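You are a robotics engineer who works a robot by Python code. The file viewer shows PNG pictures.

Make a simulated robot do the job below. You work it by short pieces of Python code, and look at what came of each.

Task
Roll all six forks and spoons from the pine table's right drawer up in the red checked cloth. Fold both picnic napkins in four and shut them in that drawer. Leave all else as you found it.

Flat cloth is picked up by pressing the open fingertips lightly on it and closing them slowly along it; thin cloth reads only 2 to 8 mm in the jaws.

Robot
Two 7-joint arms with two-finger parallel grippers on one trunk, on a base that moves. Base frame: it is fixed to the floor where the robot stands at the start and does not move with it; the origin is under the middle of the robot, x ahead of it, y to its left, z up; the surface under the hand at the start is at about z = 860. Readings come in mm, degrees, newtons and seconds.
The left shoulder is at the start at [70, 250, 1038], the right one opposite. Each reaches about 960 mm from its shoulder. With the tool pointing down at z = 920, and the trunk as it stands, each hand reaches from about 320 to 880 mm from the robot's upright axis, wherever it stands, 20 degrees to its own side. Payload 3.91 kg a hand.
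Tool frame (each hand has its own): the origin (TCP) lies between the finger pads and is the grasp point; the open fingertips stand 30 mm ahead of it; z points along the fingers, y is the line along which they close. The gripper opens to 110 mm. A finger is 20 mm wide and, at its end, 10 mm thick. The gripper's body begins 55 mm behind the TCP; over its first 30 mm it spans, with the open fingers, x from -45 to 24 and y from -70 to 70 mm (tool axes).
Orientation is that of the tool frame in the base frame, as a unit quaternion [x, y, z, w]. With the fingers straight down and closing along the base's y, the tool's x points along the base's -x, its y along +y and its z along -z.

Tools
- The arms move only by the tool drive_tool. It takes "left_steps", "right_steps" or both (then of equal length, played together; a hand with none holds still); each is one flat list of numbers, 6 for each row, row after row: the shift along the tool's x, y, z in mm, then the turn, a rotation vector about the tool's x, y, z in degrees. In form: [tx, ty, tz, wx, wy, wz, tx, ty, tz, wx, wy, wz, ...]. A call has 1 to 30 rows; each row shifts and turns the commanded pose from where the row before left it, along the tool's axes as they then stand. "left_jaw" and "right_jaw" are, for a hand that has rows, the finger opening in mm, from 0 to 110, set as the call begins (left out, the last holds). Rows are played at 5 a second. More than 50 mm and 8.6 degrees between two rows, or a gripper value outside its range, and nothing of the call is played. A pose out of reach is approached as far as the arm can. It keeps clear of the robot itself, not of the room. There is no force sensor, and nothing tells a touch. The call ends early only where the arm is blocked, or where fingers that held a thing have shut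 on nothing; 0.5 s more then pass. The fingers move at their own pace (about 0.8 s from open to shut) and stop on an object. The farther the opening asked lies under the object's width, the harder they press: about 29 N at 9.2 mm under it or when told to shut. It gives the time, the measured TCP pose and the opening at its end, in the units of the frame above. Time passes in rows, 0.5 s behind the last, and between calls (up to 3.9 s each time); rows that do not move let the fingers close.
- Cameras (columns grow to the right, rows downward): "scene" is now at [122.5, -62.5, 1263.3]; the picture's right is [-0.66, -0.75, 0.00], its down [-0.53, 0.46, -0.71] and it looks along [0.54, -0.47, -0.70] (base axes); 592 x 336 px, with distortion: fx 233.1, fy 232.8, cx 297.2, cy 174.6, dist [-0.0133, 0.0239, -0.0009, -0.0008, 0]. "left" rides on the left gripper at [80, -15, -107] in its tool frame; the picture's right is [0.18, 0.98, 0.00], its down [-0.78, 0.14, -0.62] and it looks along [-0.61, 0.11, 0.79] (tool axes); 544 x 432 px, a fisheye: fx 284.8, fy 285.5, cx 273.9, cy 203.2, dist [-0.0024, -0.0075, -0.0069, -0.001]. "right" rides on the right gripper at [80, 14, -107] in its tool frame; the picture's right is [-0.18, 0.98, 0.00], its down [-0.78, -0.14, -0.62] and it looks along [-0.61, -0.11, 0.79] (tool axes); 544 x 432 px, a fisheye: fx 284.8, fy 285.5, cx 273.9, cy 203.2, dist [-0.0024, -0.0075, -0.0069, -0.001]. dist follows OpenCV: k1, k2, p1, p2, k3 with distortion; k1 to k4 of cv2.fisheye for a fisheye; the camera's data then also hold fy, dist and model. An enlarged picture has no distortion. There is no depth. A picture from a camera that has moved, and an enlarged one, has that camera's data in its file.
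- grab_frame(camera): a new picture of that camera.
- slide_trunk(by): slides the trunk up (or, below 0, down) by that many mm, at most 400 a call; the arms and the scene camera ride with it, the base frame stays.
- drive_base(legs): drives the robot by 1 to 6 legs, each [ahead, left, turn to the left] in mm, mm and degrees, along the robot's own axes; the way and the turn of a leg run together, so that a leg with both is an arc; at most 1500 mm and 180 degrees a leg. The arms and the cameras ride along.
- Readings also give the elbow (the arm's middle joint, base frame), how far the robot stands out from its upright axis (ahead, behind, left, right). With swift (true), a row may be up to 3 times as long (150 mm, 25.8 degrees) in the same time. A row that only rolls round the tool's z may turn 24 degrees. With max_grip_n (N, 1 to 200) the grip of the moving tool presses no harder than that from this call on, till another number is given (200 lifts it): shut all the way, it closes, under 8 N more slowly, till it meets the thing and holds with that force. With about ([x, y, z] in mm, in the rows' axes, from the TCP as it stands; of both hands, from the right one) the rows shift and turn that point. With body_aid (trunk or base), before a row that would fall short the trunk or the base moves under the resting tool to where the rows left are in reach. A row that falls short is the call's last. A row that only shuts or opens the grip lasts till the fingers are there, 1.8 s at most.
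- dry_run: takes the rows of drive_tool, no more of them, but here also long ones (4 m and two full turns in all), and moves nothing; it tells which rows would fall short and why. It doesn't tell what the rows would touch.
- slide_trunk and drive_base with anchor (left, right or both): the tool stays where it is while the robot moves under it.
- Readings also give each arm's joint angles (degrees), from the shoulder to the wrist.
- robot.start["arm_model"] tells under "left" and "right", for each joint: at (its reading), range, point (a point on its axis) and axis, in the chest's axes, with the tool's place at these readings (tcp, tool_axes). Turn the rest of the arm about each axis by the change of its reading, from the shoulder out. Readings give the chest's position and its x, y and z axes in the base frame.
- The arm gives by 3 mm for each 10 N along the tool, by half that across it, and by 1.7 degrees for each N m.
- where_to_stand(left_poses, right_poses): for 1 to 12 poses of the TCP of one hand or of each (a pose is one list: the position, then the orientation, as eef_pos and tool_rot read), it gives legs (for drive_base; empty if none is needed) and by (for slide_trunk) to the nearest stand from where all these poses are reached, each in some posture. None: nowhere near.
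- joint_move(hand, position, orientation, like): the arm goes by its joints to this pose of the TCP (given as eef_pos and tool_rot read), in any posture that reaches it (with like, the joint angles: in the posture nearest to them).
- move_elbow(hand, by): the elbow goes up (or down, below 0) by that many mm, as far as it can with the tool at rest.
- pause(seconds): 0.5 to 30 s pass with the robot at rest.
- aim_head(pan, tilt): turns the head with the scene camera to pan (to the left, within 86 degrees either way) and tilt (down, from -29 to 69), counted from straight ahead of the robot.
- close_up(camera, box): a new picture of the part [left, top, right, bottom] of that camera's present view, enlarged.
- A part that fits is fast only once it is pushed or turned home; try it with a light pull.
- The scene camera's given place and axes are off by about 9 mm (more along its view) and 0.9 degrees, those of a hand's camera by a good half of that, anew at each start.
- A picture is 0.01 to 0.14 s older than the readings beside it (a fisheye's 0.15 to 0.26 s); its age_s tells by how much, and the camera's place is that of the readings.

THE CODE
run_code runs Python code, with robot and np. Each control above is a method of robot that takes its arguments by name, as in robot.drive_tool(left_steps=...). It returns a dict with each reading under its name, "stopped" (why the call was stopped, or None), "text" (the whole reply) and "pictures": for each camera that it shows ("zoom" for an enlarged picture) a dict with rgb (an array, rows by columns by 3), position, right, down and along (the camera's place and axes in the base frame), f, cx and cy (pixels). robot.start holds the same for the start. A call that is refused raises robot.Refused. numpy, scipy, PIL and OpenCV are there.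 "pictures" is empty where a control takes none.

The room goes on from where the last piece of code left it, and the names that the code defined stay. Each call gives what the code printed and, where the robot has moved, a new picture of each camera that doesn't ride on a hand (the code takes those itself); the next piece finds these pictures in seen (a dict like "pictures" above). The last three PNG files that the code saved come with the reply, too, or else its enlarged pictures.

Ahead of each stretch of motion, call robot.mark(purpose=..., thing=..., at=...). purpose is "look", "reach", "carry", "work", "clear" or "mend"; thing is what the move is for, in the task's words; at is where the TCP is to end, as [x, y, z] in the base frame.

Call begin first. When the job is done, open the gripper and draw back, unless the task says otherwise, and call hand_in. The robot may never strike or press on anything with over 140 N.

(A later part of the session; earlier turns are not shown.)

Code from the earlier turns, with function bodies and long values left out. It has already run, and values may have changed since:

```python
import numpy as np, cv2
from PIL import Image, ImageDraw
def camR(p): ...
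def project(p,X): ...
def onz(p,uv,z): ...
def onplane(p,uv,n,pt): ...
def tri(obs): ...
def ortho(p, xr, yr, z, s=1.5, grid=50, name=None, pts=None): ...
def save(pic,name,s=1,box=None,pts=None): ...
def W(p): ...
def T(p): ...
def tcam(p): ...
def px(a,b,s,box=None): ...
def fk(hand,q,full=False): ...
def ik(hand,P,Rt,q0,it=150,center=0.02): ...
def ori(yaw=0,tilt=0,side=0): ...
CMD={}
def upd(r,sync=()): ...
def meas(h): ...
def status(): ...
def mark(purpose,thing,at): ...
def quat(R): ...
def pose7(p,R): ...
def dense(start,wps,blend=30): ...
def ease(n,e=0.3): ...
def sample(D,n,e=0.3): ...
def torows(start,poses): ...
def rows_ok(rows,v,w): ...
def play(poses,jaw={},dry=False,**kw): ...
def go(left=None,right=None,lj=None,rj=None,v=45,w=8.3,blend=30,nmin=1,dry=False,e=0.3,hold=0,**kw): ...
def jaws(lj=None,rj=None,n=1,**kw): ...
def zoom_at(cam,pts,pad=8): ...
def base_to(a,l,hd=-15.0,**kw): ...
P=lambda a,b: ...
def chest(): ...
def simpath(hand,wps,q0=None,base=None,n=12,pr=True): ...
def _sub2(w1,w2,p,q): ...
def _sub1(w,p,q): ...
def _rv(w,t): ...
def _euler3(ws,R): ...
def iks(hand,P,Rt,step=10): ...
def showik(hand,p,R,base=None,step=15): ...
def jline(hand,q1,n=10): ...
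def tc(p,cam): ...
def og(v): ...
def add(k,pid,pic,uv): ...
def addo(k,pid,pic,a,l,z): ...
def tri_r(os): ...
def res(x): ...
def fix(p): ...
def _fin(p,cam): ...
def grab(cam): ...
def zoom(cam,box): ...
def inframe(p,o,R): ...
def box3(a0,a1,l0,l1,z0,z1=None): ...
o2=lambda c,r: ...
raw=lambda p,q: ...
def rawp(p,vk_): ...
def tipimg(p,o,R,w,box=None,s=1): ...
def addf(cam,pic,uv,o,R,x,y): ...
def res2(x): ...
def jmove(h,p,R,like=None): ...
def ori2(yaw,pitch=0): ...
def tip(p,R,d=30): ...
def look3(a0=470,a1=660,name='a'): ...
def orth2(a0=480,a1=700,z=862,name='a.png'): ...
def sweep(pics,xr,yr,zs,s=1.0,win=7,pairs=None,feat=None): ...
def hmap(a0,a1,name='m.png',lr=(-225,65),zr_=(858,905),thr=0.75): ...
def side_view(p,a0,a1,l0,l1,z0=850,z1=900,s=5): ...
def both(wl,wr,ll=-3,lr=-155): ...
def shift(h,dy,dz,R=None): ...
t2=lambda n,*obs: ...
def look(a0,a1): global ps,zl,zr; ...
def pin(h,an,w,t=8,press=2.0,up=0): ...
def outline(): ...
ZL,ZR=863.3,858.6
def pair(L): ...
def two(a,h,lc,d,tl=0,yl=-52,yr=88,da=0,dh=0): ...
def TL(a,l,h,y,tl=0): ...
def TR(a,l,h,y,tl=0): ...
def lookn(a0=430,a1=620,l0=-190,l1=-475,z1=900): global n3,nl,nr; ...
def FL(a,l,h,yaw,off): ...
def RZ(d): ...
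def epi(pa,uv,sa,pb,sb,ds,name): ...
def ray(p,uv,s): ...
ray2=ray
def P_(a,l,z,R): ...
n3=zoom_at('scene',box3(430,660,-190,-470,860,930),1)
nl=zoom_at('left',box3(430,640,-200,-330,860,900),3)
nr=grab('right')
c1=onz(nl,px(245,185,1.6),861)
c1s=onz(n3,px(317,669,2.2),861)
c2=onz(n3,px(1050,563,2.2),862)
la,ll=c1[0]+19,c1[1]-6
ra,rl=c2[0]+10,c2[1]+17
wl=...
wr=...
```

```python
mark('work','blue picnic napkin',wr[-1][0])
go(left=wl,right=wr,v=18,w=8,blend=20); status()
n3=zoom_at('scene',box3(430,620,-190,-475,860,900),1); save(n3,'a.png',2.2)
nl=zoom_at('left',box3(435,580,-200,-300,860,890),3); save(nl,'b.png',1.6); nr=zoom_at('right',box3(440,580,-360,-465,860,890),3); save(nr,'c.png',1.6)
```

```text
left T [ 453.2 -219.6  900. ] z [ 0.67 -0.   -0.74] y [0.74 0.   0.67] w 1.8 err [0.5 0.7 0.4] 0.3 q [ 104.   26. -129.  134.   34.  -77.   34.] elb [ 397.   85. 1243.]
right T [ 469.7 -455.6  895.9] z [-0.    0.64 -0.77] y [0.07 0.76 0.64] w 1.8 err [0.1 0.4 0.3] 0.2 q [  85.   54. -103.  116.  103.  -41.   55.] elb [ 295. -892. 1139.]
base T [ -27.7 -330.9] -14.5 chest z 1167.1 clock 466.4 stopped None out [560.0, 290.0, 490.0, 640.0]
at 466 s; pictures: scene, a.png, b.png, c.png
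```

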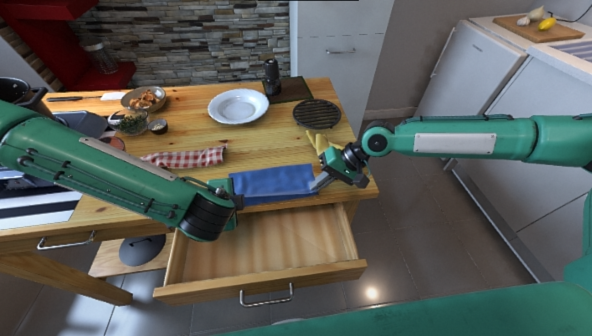

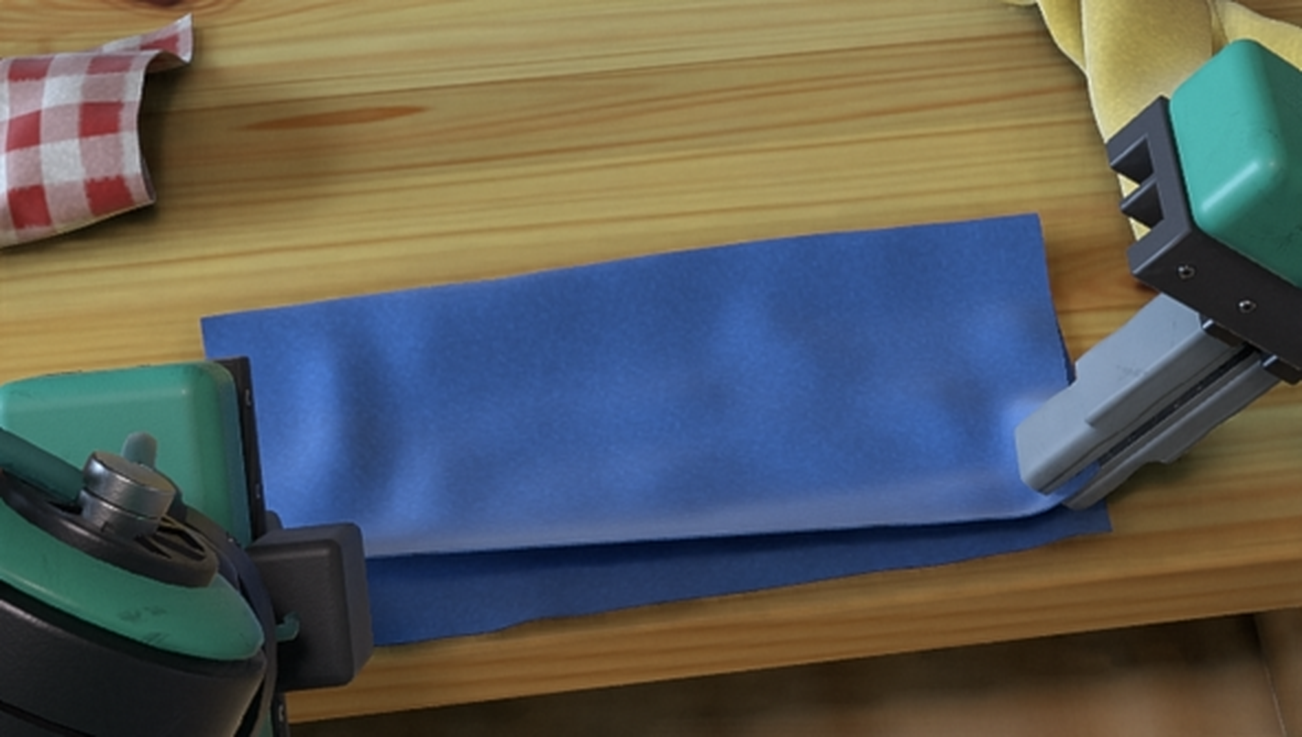

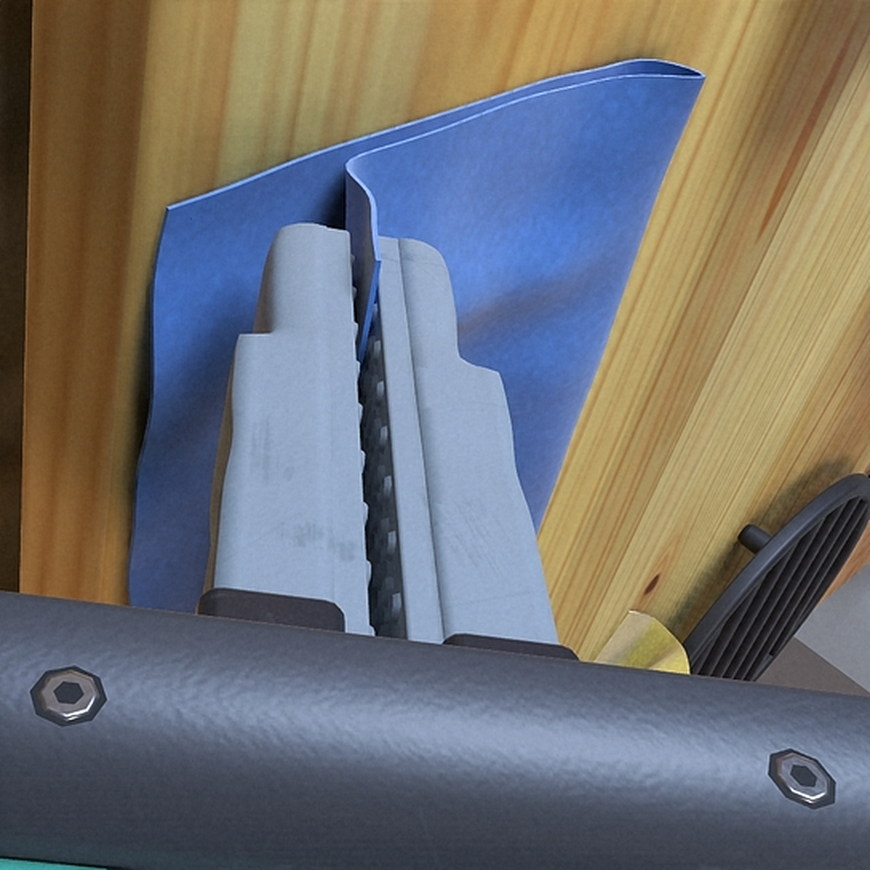

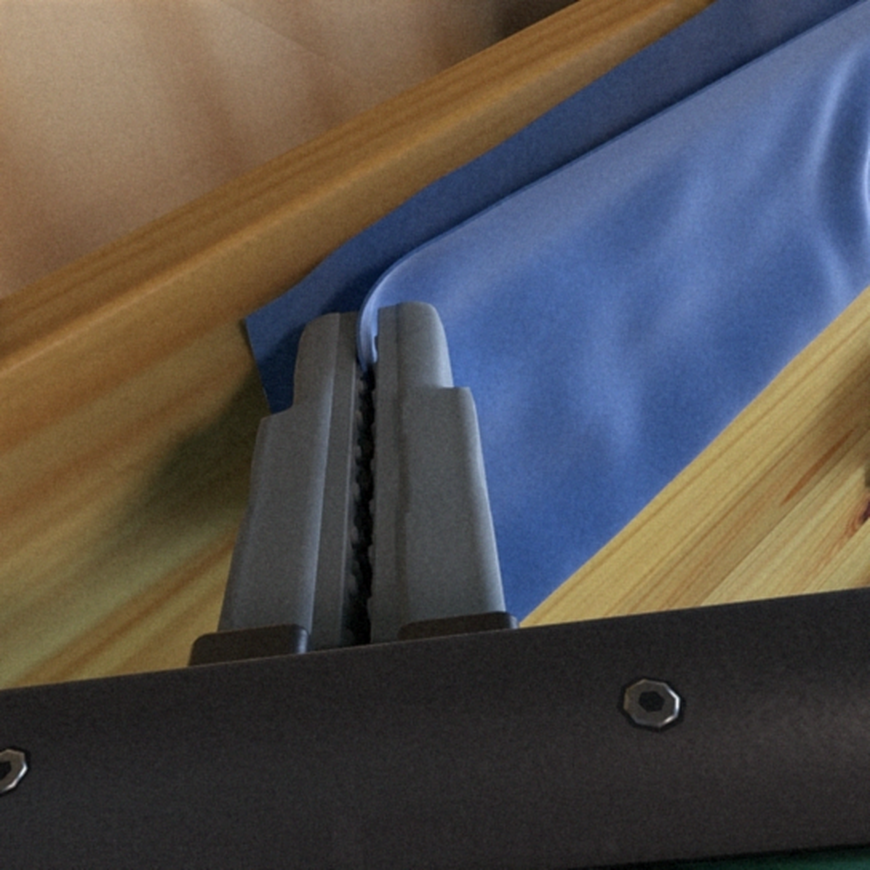

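```python
pl,R1=CMD['left']; pr,R2=CMD['right']
mark('clear','blue picnic napkin',pr+[0,-30,30])
go(left=[(pl+[-1,0,1],R1)],right=[(pr+[0,-1,1],R2)],lj=17,rj=17,nmin=2,max_grip_n=200)
wl=[(pl+[-32,0,14],R1),P_(430,-190,ZL+60,ori(-90,25,0)),P_(480,-130,ZL+130,ori(-90,0,0))]
wr=[(pr+[-3,-28,20],R2),P_(470,-450,ZR+70,ori(-2,0,25)),P_(515,-345,ZR+75,ori(0,0,0)),P_(517,-334,ZR+50,ori(0,0,0))]
go(left=wl,right=wr,v=24,blend=15); status()
n3=zoom_at('scene',box3(430,620,-190,-475,860,900),1); save(n3,'a.png',2.2)
nr=zoom_at('right',box3(435,590,-205,-465,860,875),2); save(nr,'b.png',2)
Image.fromarray(np.vstack([ortho(p,(430,600),(-480,-190),863,3,grid=20) for p in (nr,n3)])).save('c.png')
```

```text
left T [ 480.7 -128.8 1022.3] z [ 0.  0. -1.] y [ 1. -0.  0.] w 16.8 err [ 0.7  1.2 -1. ] 0.2 q [ 121.   43. -121.  116.  107.  -73.  -26.] elb [ 302.  182. 1315.]
right T [ 517.5 -334.6  938.8] z [-0. -0. -1.] y [ 0.  1. -0.] w 16.8 err [ 0.5 -0.6  0.2] 0.2 q [ 102.   17. -109.   99.   99.  -73.   79.] elb [ 425. -679. 1238.]
base T [ -27.7 -330.9] -14.5 chest z 1166.1 clock 471.3 stopped None out [590.0, 290.0, 590.0, 420.0]
at 471 s; pictures: scene, a.png, b.png, c.png
```

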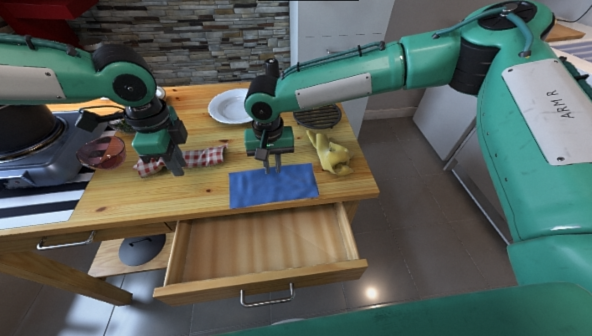

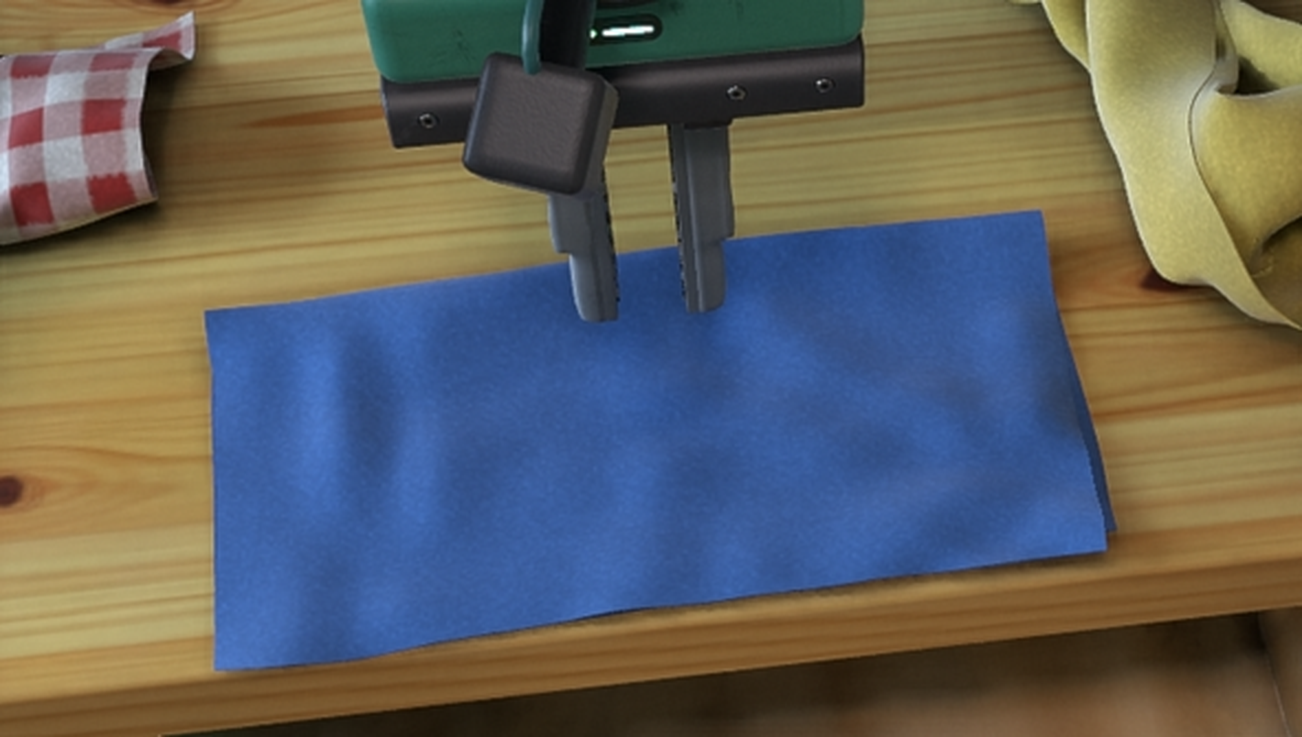

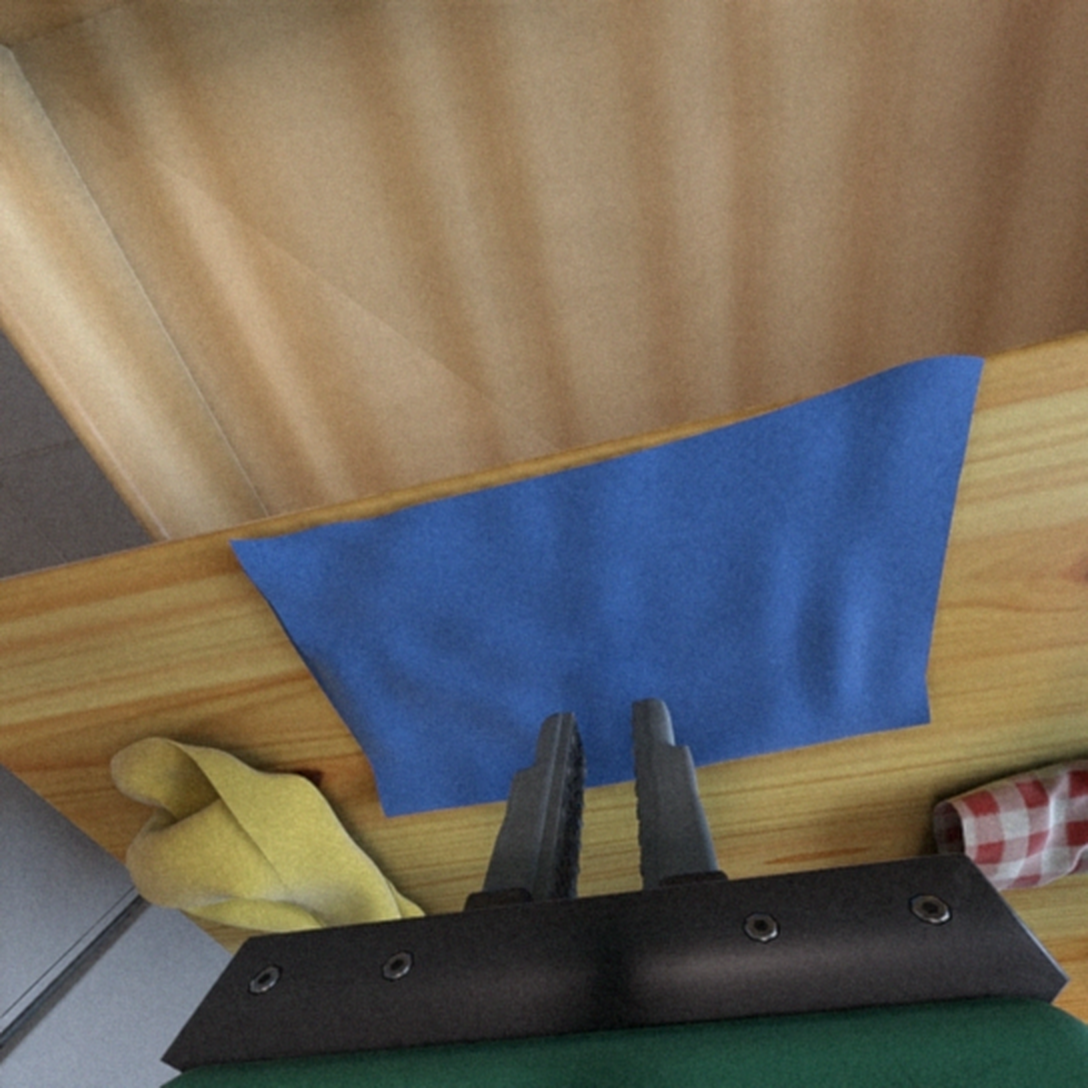

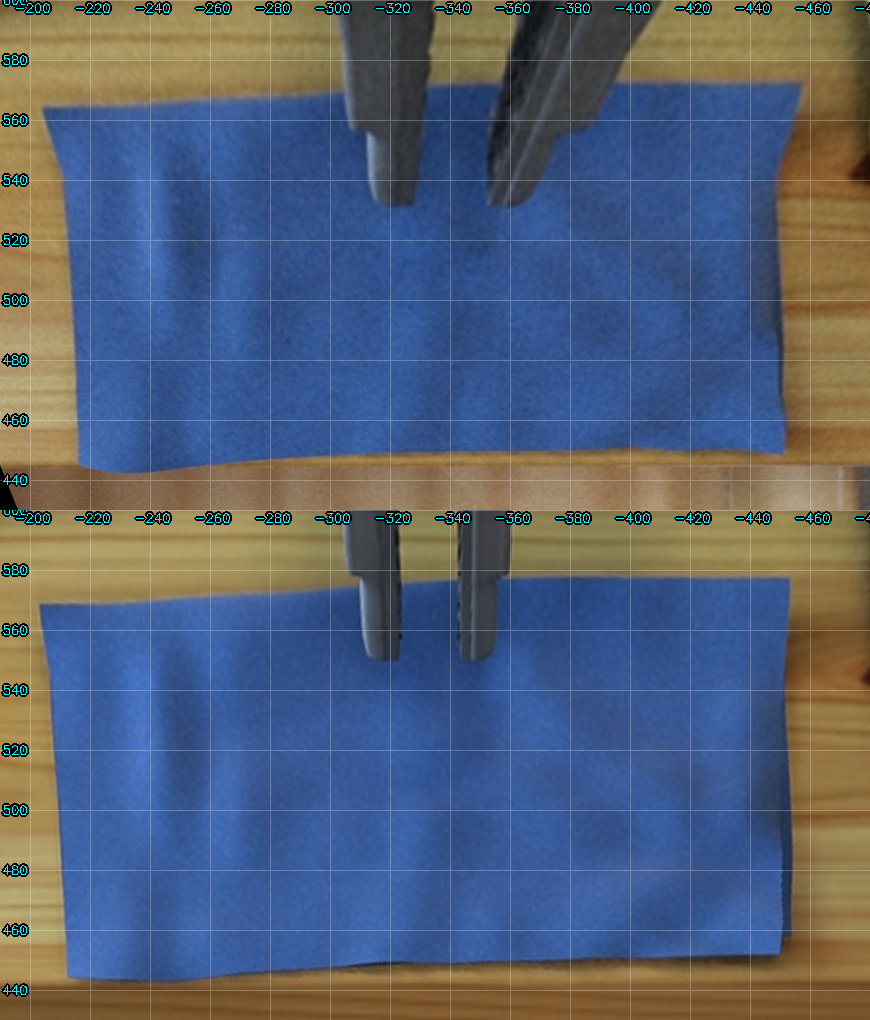

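```python
mark('work','blue picnic napkin',P_(540,-328,858.1,ori(90))[0])
go(right=[P_(510,-332,858.1,ori(2))],rj=110,v=14); status()
go(right=[P_(532,-330,858.1,ori(22)),P_(545,-328,858.1,ori(58)),P_(540,-328,858.1,ori(90))],v=9,w=6.5,blend=30); status()
n3=zoom_at('scene',box3(400,680,-230,-430,860,900),1); save(n3,'a.png',2.2)
nl=grab('left'); save(nl,'b.png',1.6)
```

```text
left T [ 480.4 -128.8 1022.8] z [ 0.  0. -1.] y [ 1. -0.  0.] w 16.8 err [ 0.4  1.2 -0.5] 0.2 q [ 121.   43. -121.  116.  107.  -73.  -26.] elb [ 302.  182. 1315.]
right T [ 510.3 -332.3  889.4] z [ 0. -0. -1.] y [-0.03  1.   -0.  ] w 109.9 err [ 0.3 -0.3  1.3] 0.2 q [  98.   16. -112.   99.   94.  -69.   79.] elb [ 430. -671. 1213.]
base T [ -27.7 -330.9] -14.5 chest z 1166.6 clock 472.7 stopped None out [590.0, 290.0, 590.0, 410.0]
left T [ 480.7 -128.6 1022.6] z [ 0.  0. -1.] y [ 1. -0.  0.] w 16.8 err [ 0.7  1.4 -0.7] 0.2 q [ 122.   43. -121.  116.  107.  -73.  -26.] elb [ 302.  181. 1317.]
right T [ 540.1 -328.2  889.6] z [-0. -0. -1.] y [-1.  0.  0.] w 109.9 err [ 0.1 -0.2  1.5] 0.3 q [  95.   15. -109.   93.   94.  -72.  -14.] elb [ 433. -666. 1196.]
base T [ -27.7 -330.9] -14.5 chest z 1166.5 clock 476.6 stopped None out [640.0, 290.0, 590.0, 410.0]
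at 477 s; pictures: scene, a.png, b.png
```

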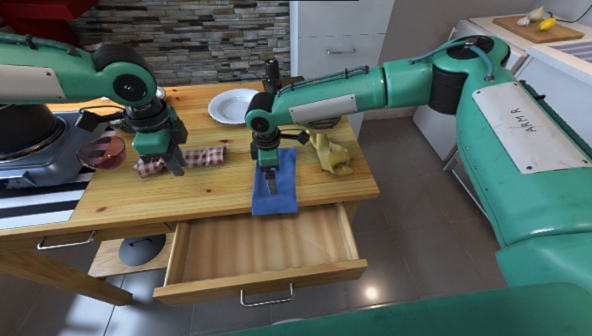

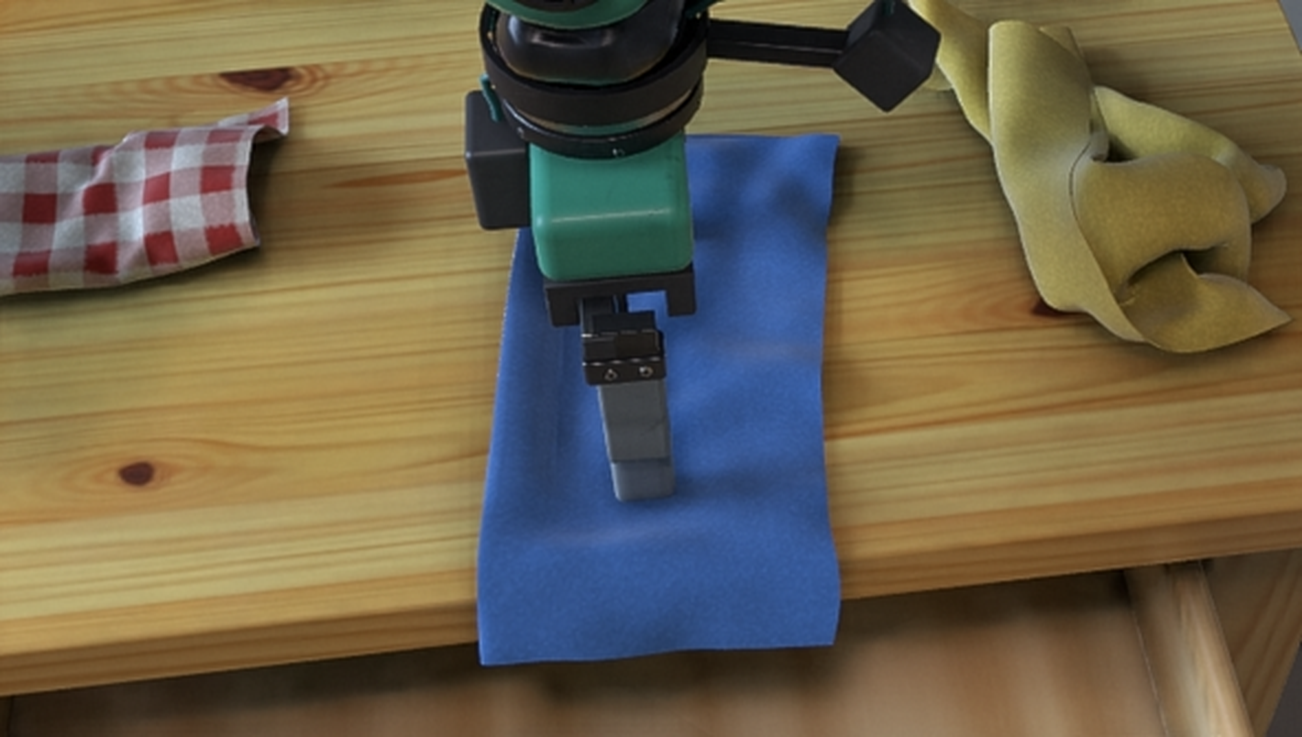

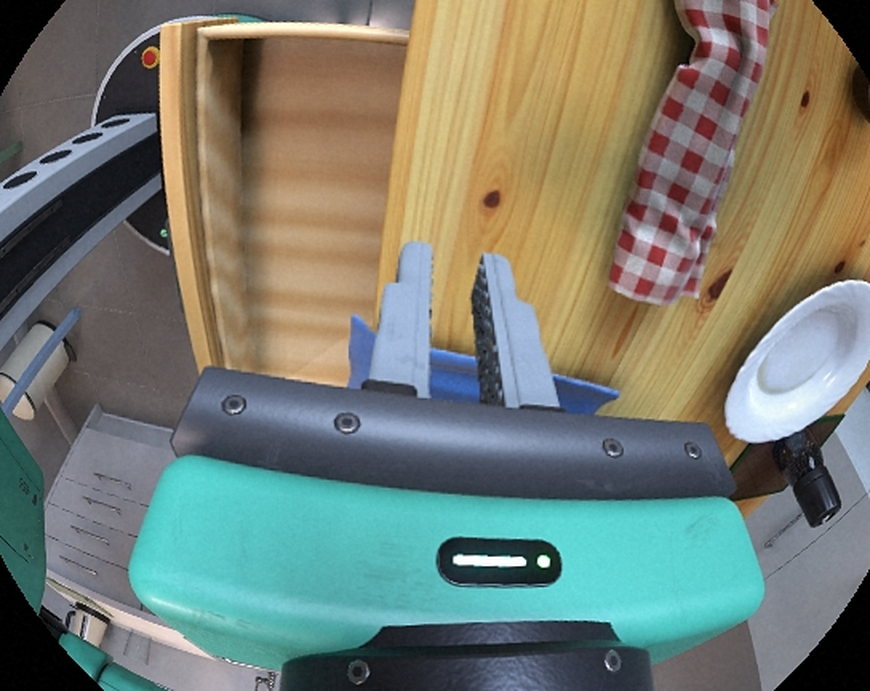

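```python
RG=ori(90,62)
wr=[P_(537,-328,ZR+30,ori(90,3)),P_(450,-328,ZR+62,ori(90,35)),P_(400,-328,ZR+35,ori(90,58)),P_(402,-328,ZR+8,RG)]
go(right=wr,dry=True)
mark('reach','blue picnic napkin',P_(438,-328,856,RG)[0])
go(right=wr[:1],v=20)
go(right=wr[1:],rj=46,v=26,w=8.3,blend=20); status()
n3=zoom_at('scene',box3(400,680,-230,-430,860,900),1); save(n3,'a.png',2.2)
nr=zoom('right',[170,40,400,260]); save(nr,'b.png',2)
nl=zoom_at('left',box3(400,470,-255,-330,830,880),4); save(nl,'c.png',1.5)
```

```text
DRY every row is in reach
left T [ 480.9 -128.7 1022.6] z [ 0.  0. -1.] y [ 1. -0.  0.] w 16.8 err [ 0.9  1.3 -0.7] 0.2 q [ 122.   43. -121.  116.  107.  -73.  -26.] elb [ 302.  181. 1317.]
right T [ 375.4 -328.7  880.6] z [ 0.88 -0.   -0.47] y [-0.47 -0.   -0.88] w 45.6 err [-0.1 -0.7 -0.1] 0.2 q [  96.   -8. -133.  131.   31. -109.   61.] elb [ 436. -511. 1195.]
base T [ -27.7 -330.9] -14.5 chest z 1166.4 clock 480.1 stopped None out [570.0, 290.0, 590.0, 320.0]
at 480 s; pictures: scene, a.png, b.png, c.png
```

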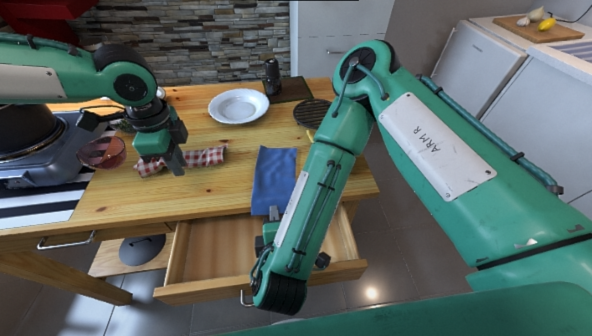

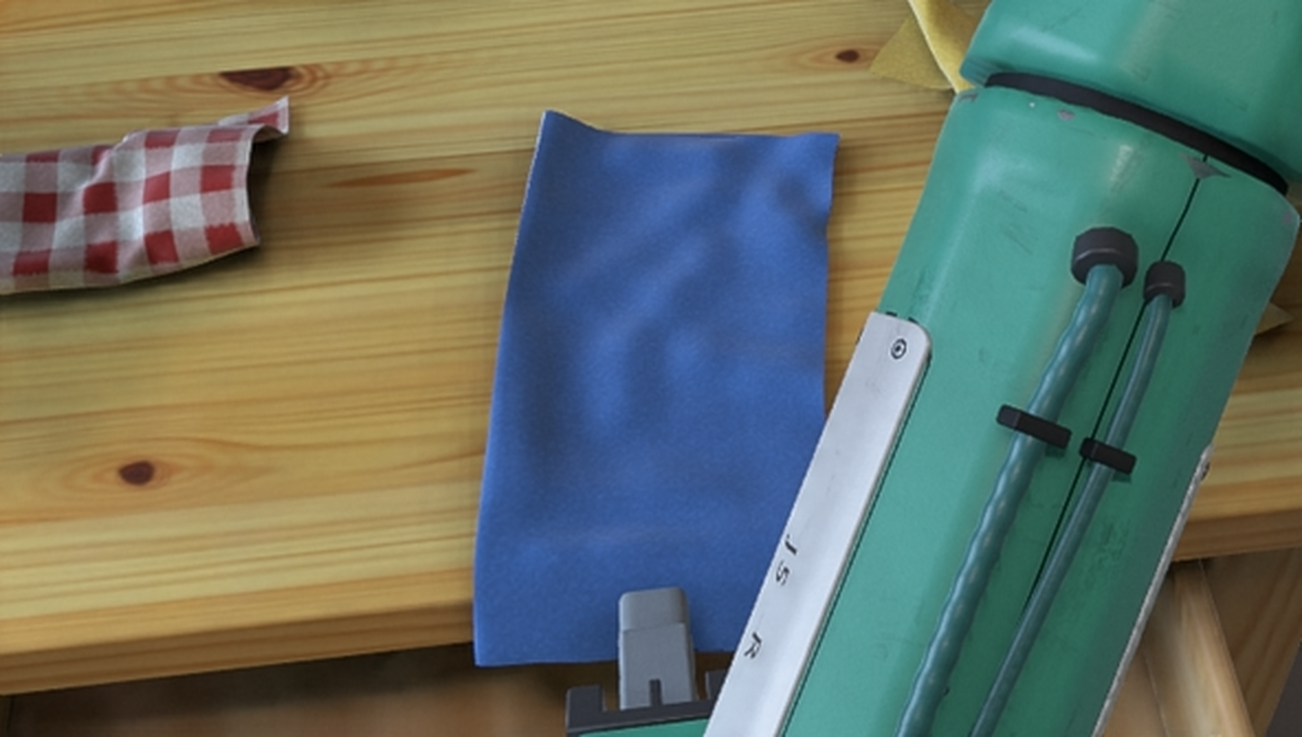

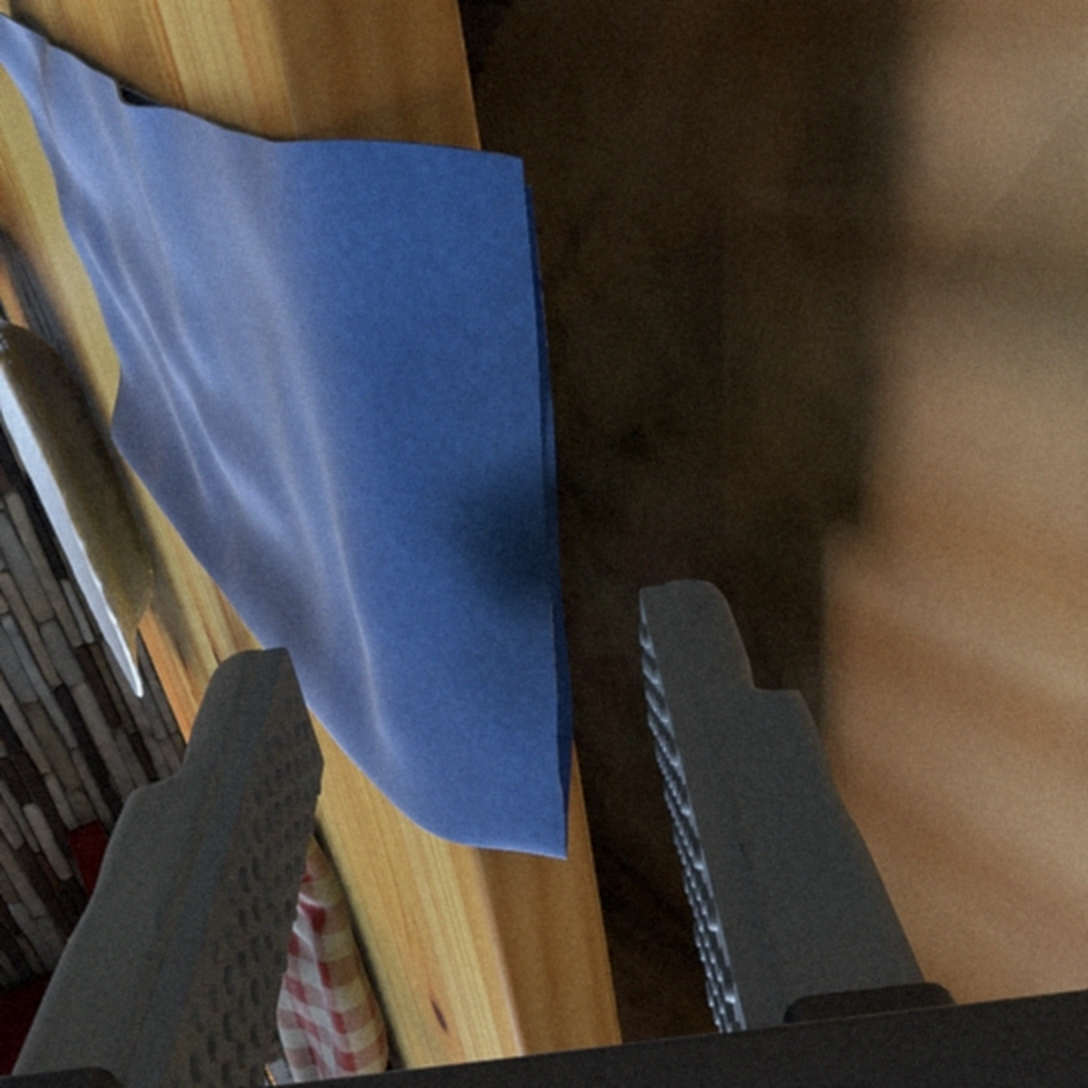

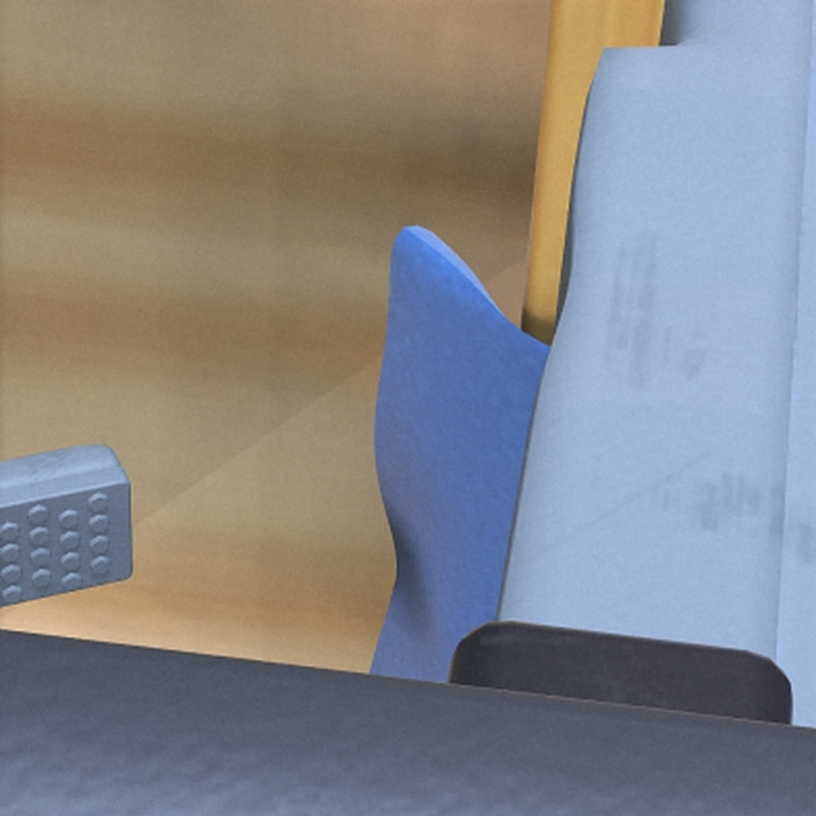

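```python
t2('Lc',(n3,(477,666),2.2),(nr,(566,858),2),(nl,(408,226),1.5))
t2('Rc',(n3,(833,644),2.2),(nr,(522,158),2))
o,d=ray2(nr,(558,600),2); print([(o+d*(l-o[1])/d[1]).round(1).tolist() for l in (-310,-320,-330,-340)])
o,d=ray2(nr,(552,450),2); print([(o+d*(l-o[1])/d[1]).round(1).tolist() for l in (-330,-340,-350,-360)])
for uv in ((600,661),(710,651)):
    o,d=ray2(n3,uv,2.2); print([(o+d*(z-o[2])/d[2]).round(1).tolist() for z in (835,845,855)])
for uv in ((300,138),(478,848),(520,1055),(270,0)):
    print('edge',onz(nr,px(*uv,2),858).round(1))
for uv in ((548,110),(610,131),(838,133)): print('far',onz(n3,px(*uv,2.2),863).round(1))
```

```text
Lc [ 429.  -266.6  845.3] [1.3, 0.6, 1.9]
Rc [ 425.1 -384.6  837. ] [1.7, 1.7]
[[444.3, -310.0, 830.8], [427.1, -320.0, 839.5], [409.9, -330.0, 848.3], [392.7, -340.0, 857.0]]
[[461.4, -330.0, 818.8], [437.3, -340.0, 831.5], [413.3, -350.0, 844.1], [389.2, -360.0, 856.8]]
[[430.4, -306.4, 835.0], [424.5, -307.1, 845.0], [418.6, -307.7, 855.0]]
[[429.5, -344.1, 835.0], [423.6, -344.1, 845.0], [417.8, -344.0, 855.0]]
edge [ 445.7 -389.3  858. ]
edge [ 440.7 -267.6  858. ]
edge [ 445.  -200.1  858. ]
edge [ 444.6 -404.3  858. ]
far [ 677.4 -299.3  863. ]
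far [ 661.6 -324.2  863. ]
far [ 648.8 -417.   863. ]
at 480 s; pictures: none, as the robot has not moved
```

```python
RG=RZ(-4)@ori(90,62)
wr=[P_(424,-325,848,RG),P_(448.5,-326,847.5,RG),P_(445,-326,865,RG)]
go(right=wr,dry=True)
mark('reach','blue picnic napkin',wr[-1][0])
go(right=wr,v=10,blend=4); status()
nr=zoom('right',[170,40,400,260]); save(nr,'b.png',1.6)
```

```text
DRY every row is in reach
left T [ 481.  -128.6 1022.5] z [ 0.  0. -1.] y [ 1. -0.  0.] w 16.8 err [ 1.   1.4 -0.8] 0.2 q [ 122.   43. -121.  116.  107.  -73.  -26.] elb [ 302.  181. 1317.]
right T [ 419.1 -324.1  879.3] z [ 0.88 -0.06 -0.47] y [-0.47  0.03 -0.88] w 45.6 err [0.5 0.1 0.2] 0.1 q [  97.   -5. -132.  125.   33. -104.   58.] elb [ 439. -528. 1205.]
base T [ -27.7 -330.9] -14.5 chest z 1166.3 clock 482.2 stopped None out [570.0, 290.0, 590.0, 310.0]
at 483 s; pictures: scene, b.png
```

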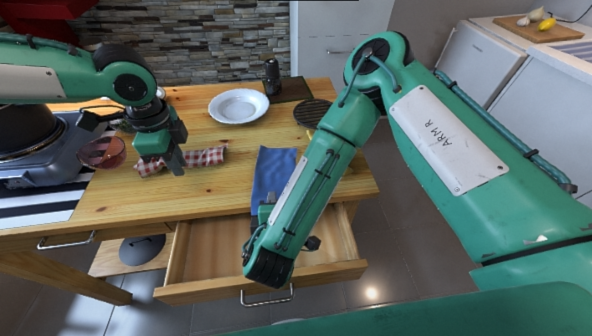

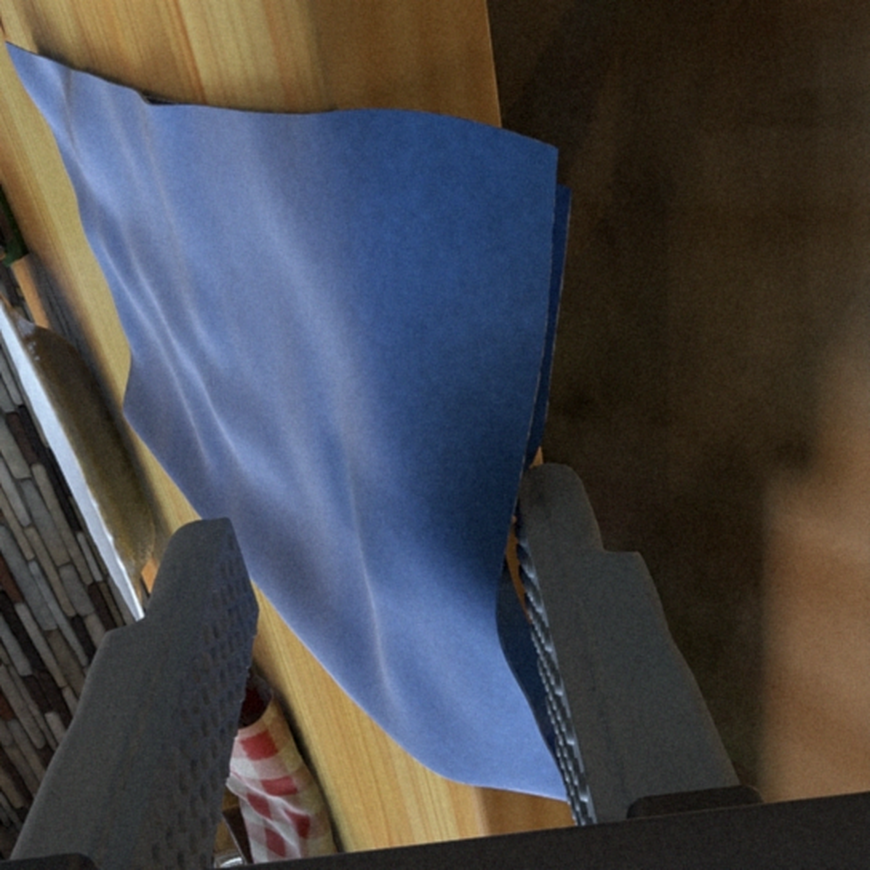

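```python
go(right=[P_(443,-326,868,RG)],rj=0,v=2,nmin=3,max_grip_n=7); jaws(rj=0,n=1,max_grip_n=22); status()
nr=zoom('right',[170,40,400,260]); save(nr,'b.png',1.6)
nl=zoom_at('left',box3(400,470,-255,-330,830,880),4); save(nl,'c.png',1.5)
```

```text
left T [ 481.1 -128.7 1022.5] z [ 0.  0. -1.] y [ 1. -0.  0.] w 16.8 err [ 1.1  1.3 -0.8] 0.2 q [ 122.   43. -121.  116.  107.  -73.  -26.] elb [ 302.  181. 1317.]
right T [ 416.7 -324.9  882. ] z [ 0.88 -0.07 -0.47] y [-0.47  0.03 -0.88] w 2.6 err [ 0.1 -0.8 -0.1] 0.4 q [  98.   -5. -131.  126.   33. -104.   58.] elb [ 438. -528. 1206.]
base T [ -27.7 -330.9] -14.5 chest z 1166.4 clock 484.8 stopped None out [570.0, 290.0, 590.0, 310.0]
at 485 s; pictures: scene, b.png, c.png
```

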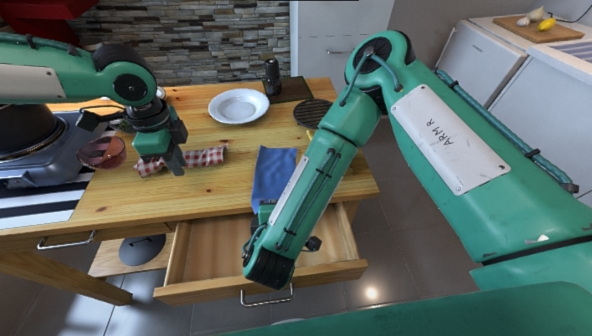

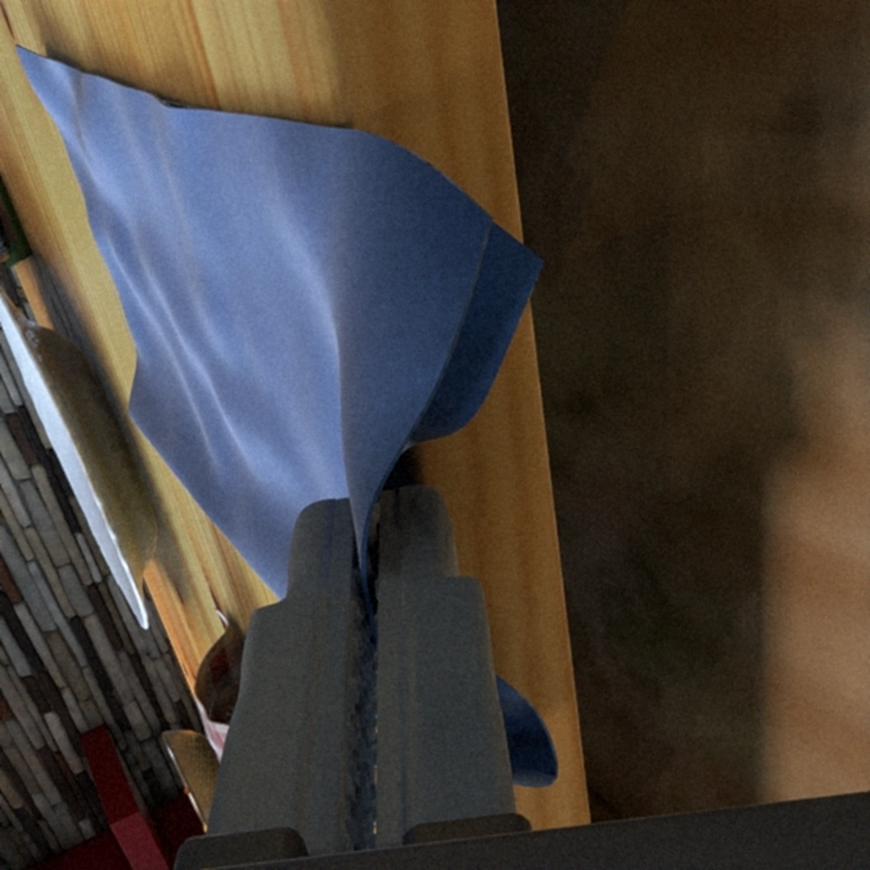

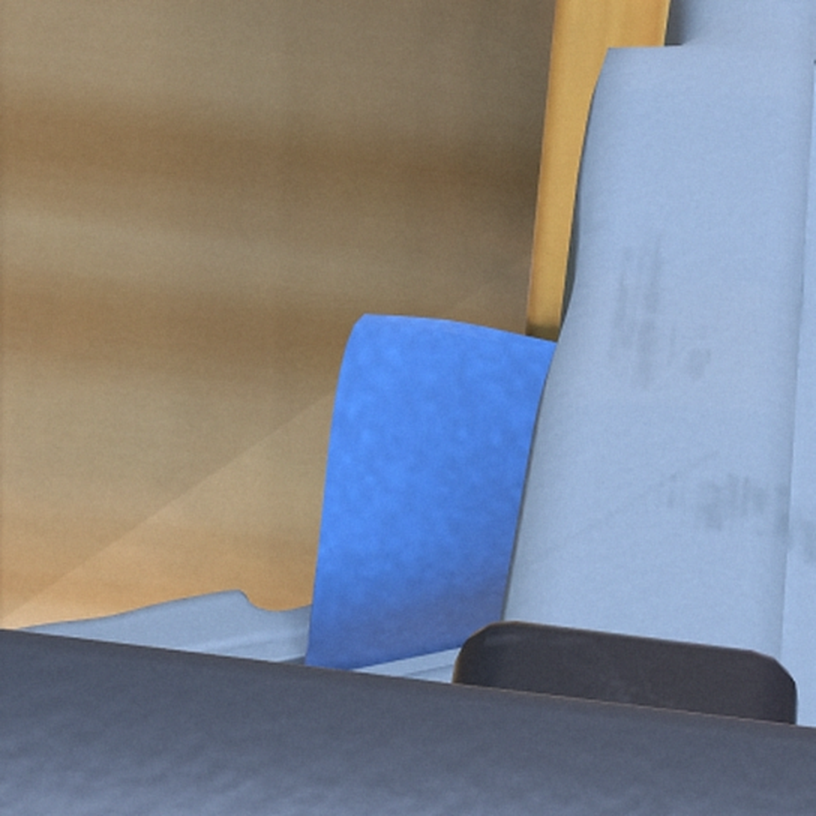

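```python
wr=[P_(432,-325,ZR+45,RZ(-4)@ori(90,52)),P_(410,-324,ZR+85,RZ(-3)@ori(90,38)),P_(390,-324,ZR+106,RZ(-2)@ori(90,24))]
go(right=wr,dry=True)
mark('work','blue picnic napkin',P_(520,-335,ZR+12,ori(90,-35))[0])
go(right=wr,v=16,w=7); status()
n3=zoom_at('scene',box3(380,640,-230,-430,860,960),1); save(n3,'a.png',2.2)
nr=grab('right'); save(nr,'b.png',1.8)
nl=grab('left'); save(nl,'c.png',1.8)
```

```text
DRY every row is in reach
left T [ 481.  -128.8 1022.6] z [ 0.  0. -1.] y [ 1. -0.  0.] w 16.8 err [ 1.   1.2 -0.7] 0.2 q [ 122.   43. -121.  116.  107.  -73.  -26.] elb [ 302.  181. 1317.]
right T [ 377.5 -323.7  991.6] z [ 0.41 -0.01 -0.91] y [-0.91  0.04 -0.41] w 2.2 err [-0.4 -0.2 -0.4] 0.4 q [ 107.   13. -104.  130.   75.  -84.   31.] elb [ 421. -652. 1277.]
base T [ -27.7 -330.9] -14.5 chest z 1166.5 clock 488.0 stopped None out [570.0, 290.0, 590.0, 400.0]
at 488 s; pictures: scene, a.png, b.png, c.png
```

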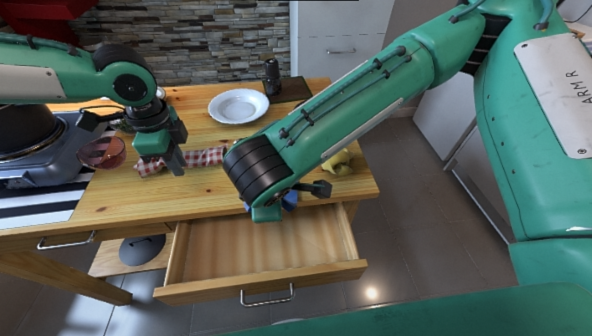

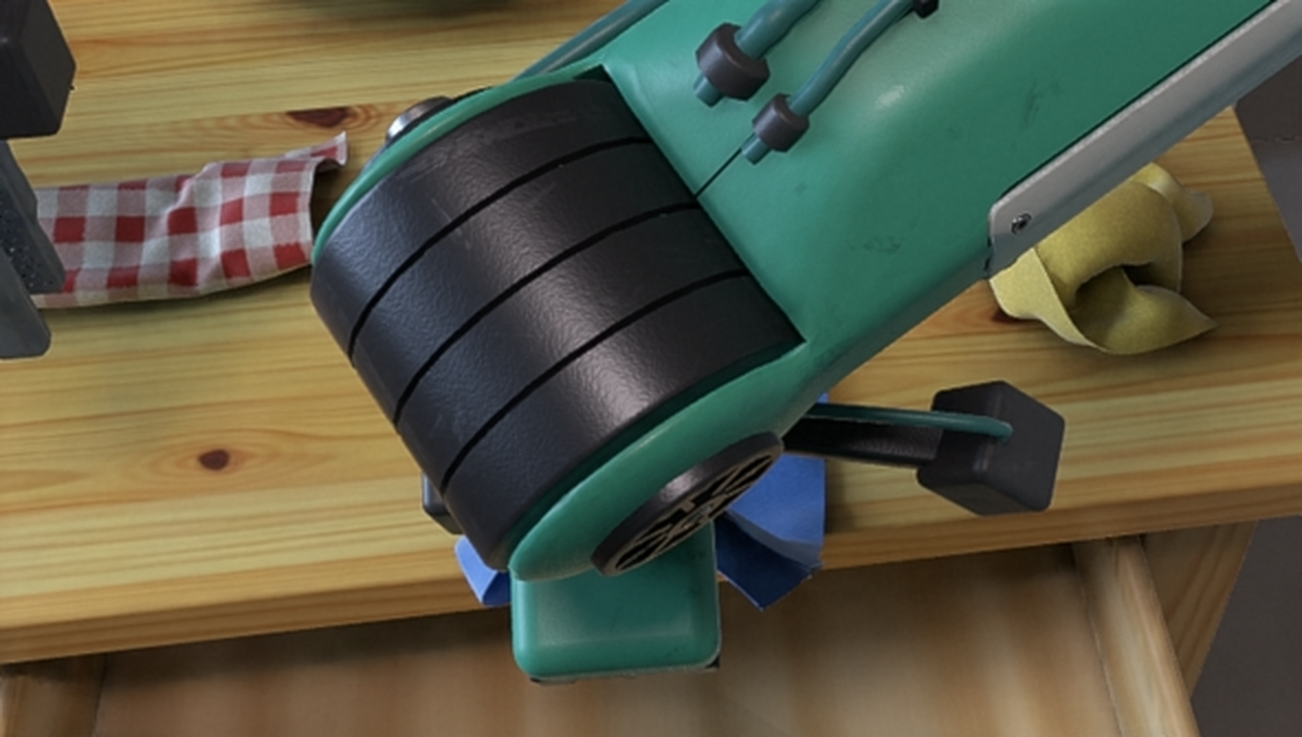

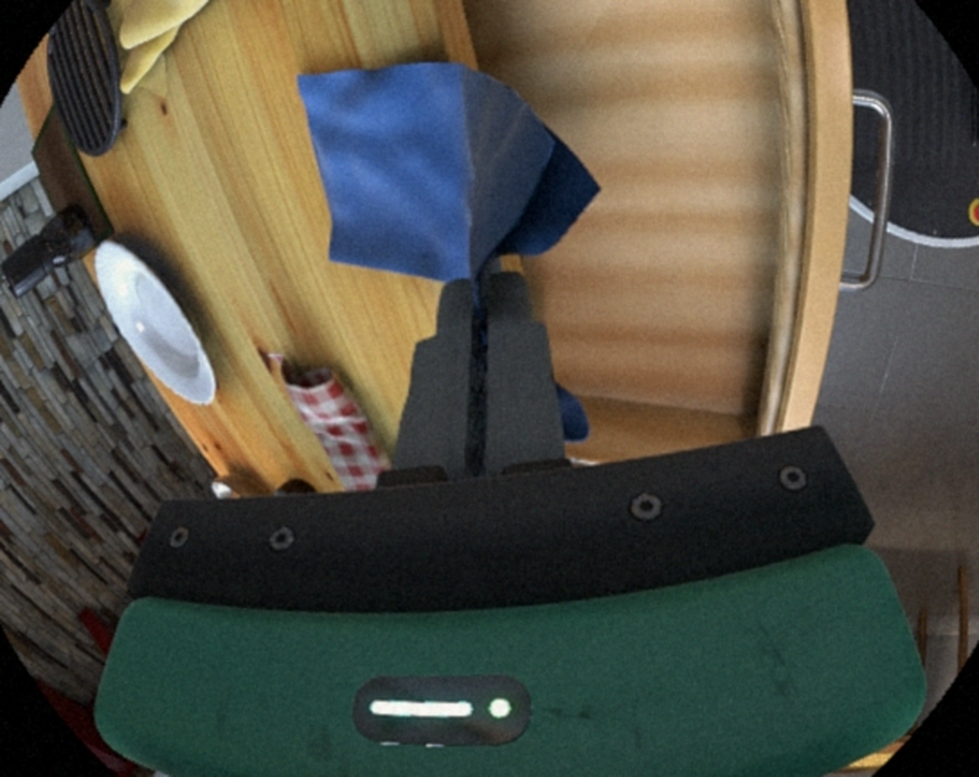

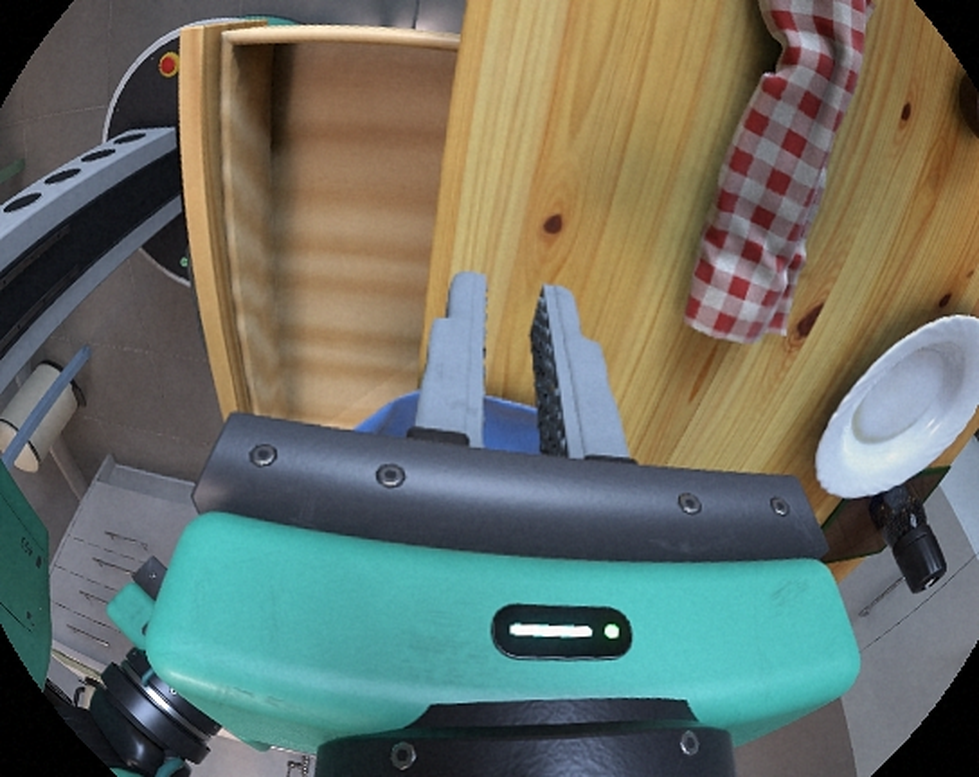

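```python
z2=zoom('right',[150,20,350,170]); save(z2,'a.png',2)
for uv in ((298,75),(330,260),(320,170),(465,65),(440,282)): print(onz(nr,px(*uv,1.8),862).round(1))
t2('cornerLow',(n3,(763,610),2.2),(nr,(600,188),1.8))
t2('cornerUp',(n3,(822,568),2.2),(nr,(553,135),1.8))
t2('cornerL',(n3,(484,605),2.2),(nr,(585,440),1.8))
```

```text
[ 535.2 -405.6  862. ]
[ 562.8 -286.   862. ]
[ 542.6 -346.9  862. ]
[ 433.8 -386.   862. ]
[ 481.6 -269.6  862. ]
cornerLow [ 351.4 -359.4  966.8] [0.3, 0.3]
cornerUp [ 353.4 -377.2  984.6] [0.3, 0.3]
cornerL [ 363.9 -275.7  967.6] [0.3, 0.3]
at 488 s; pictures: a.png
```

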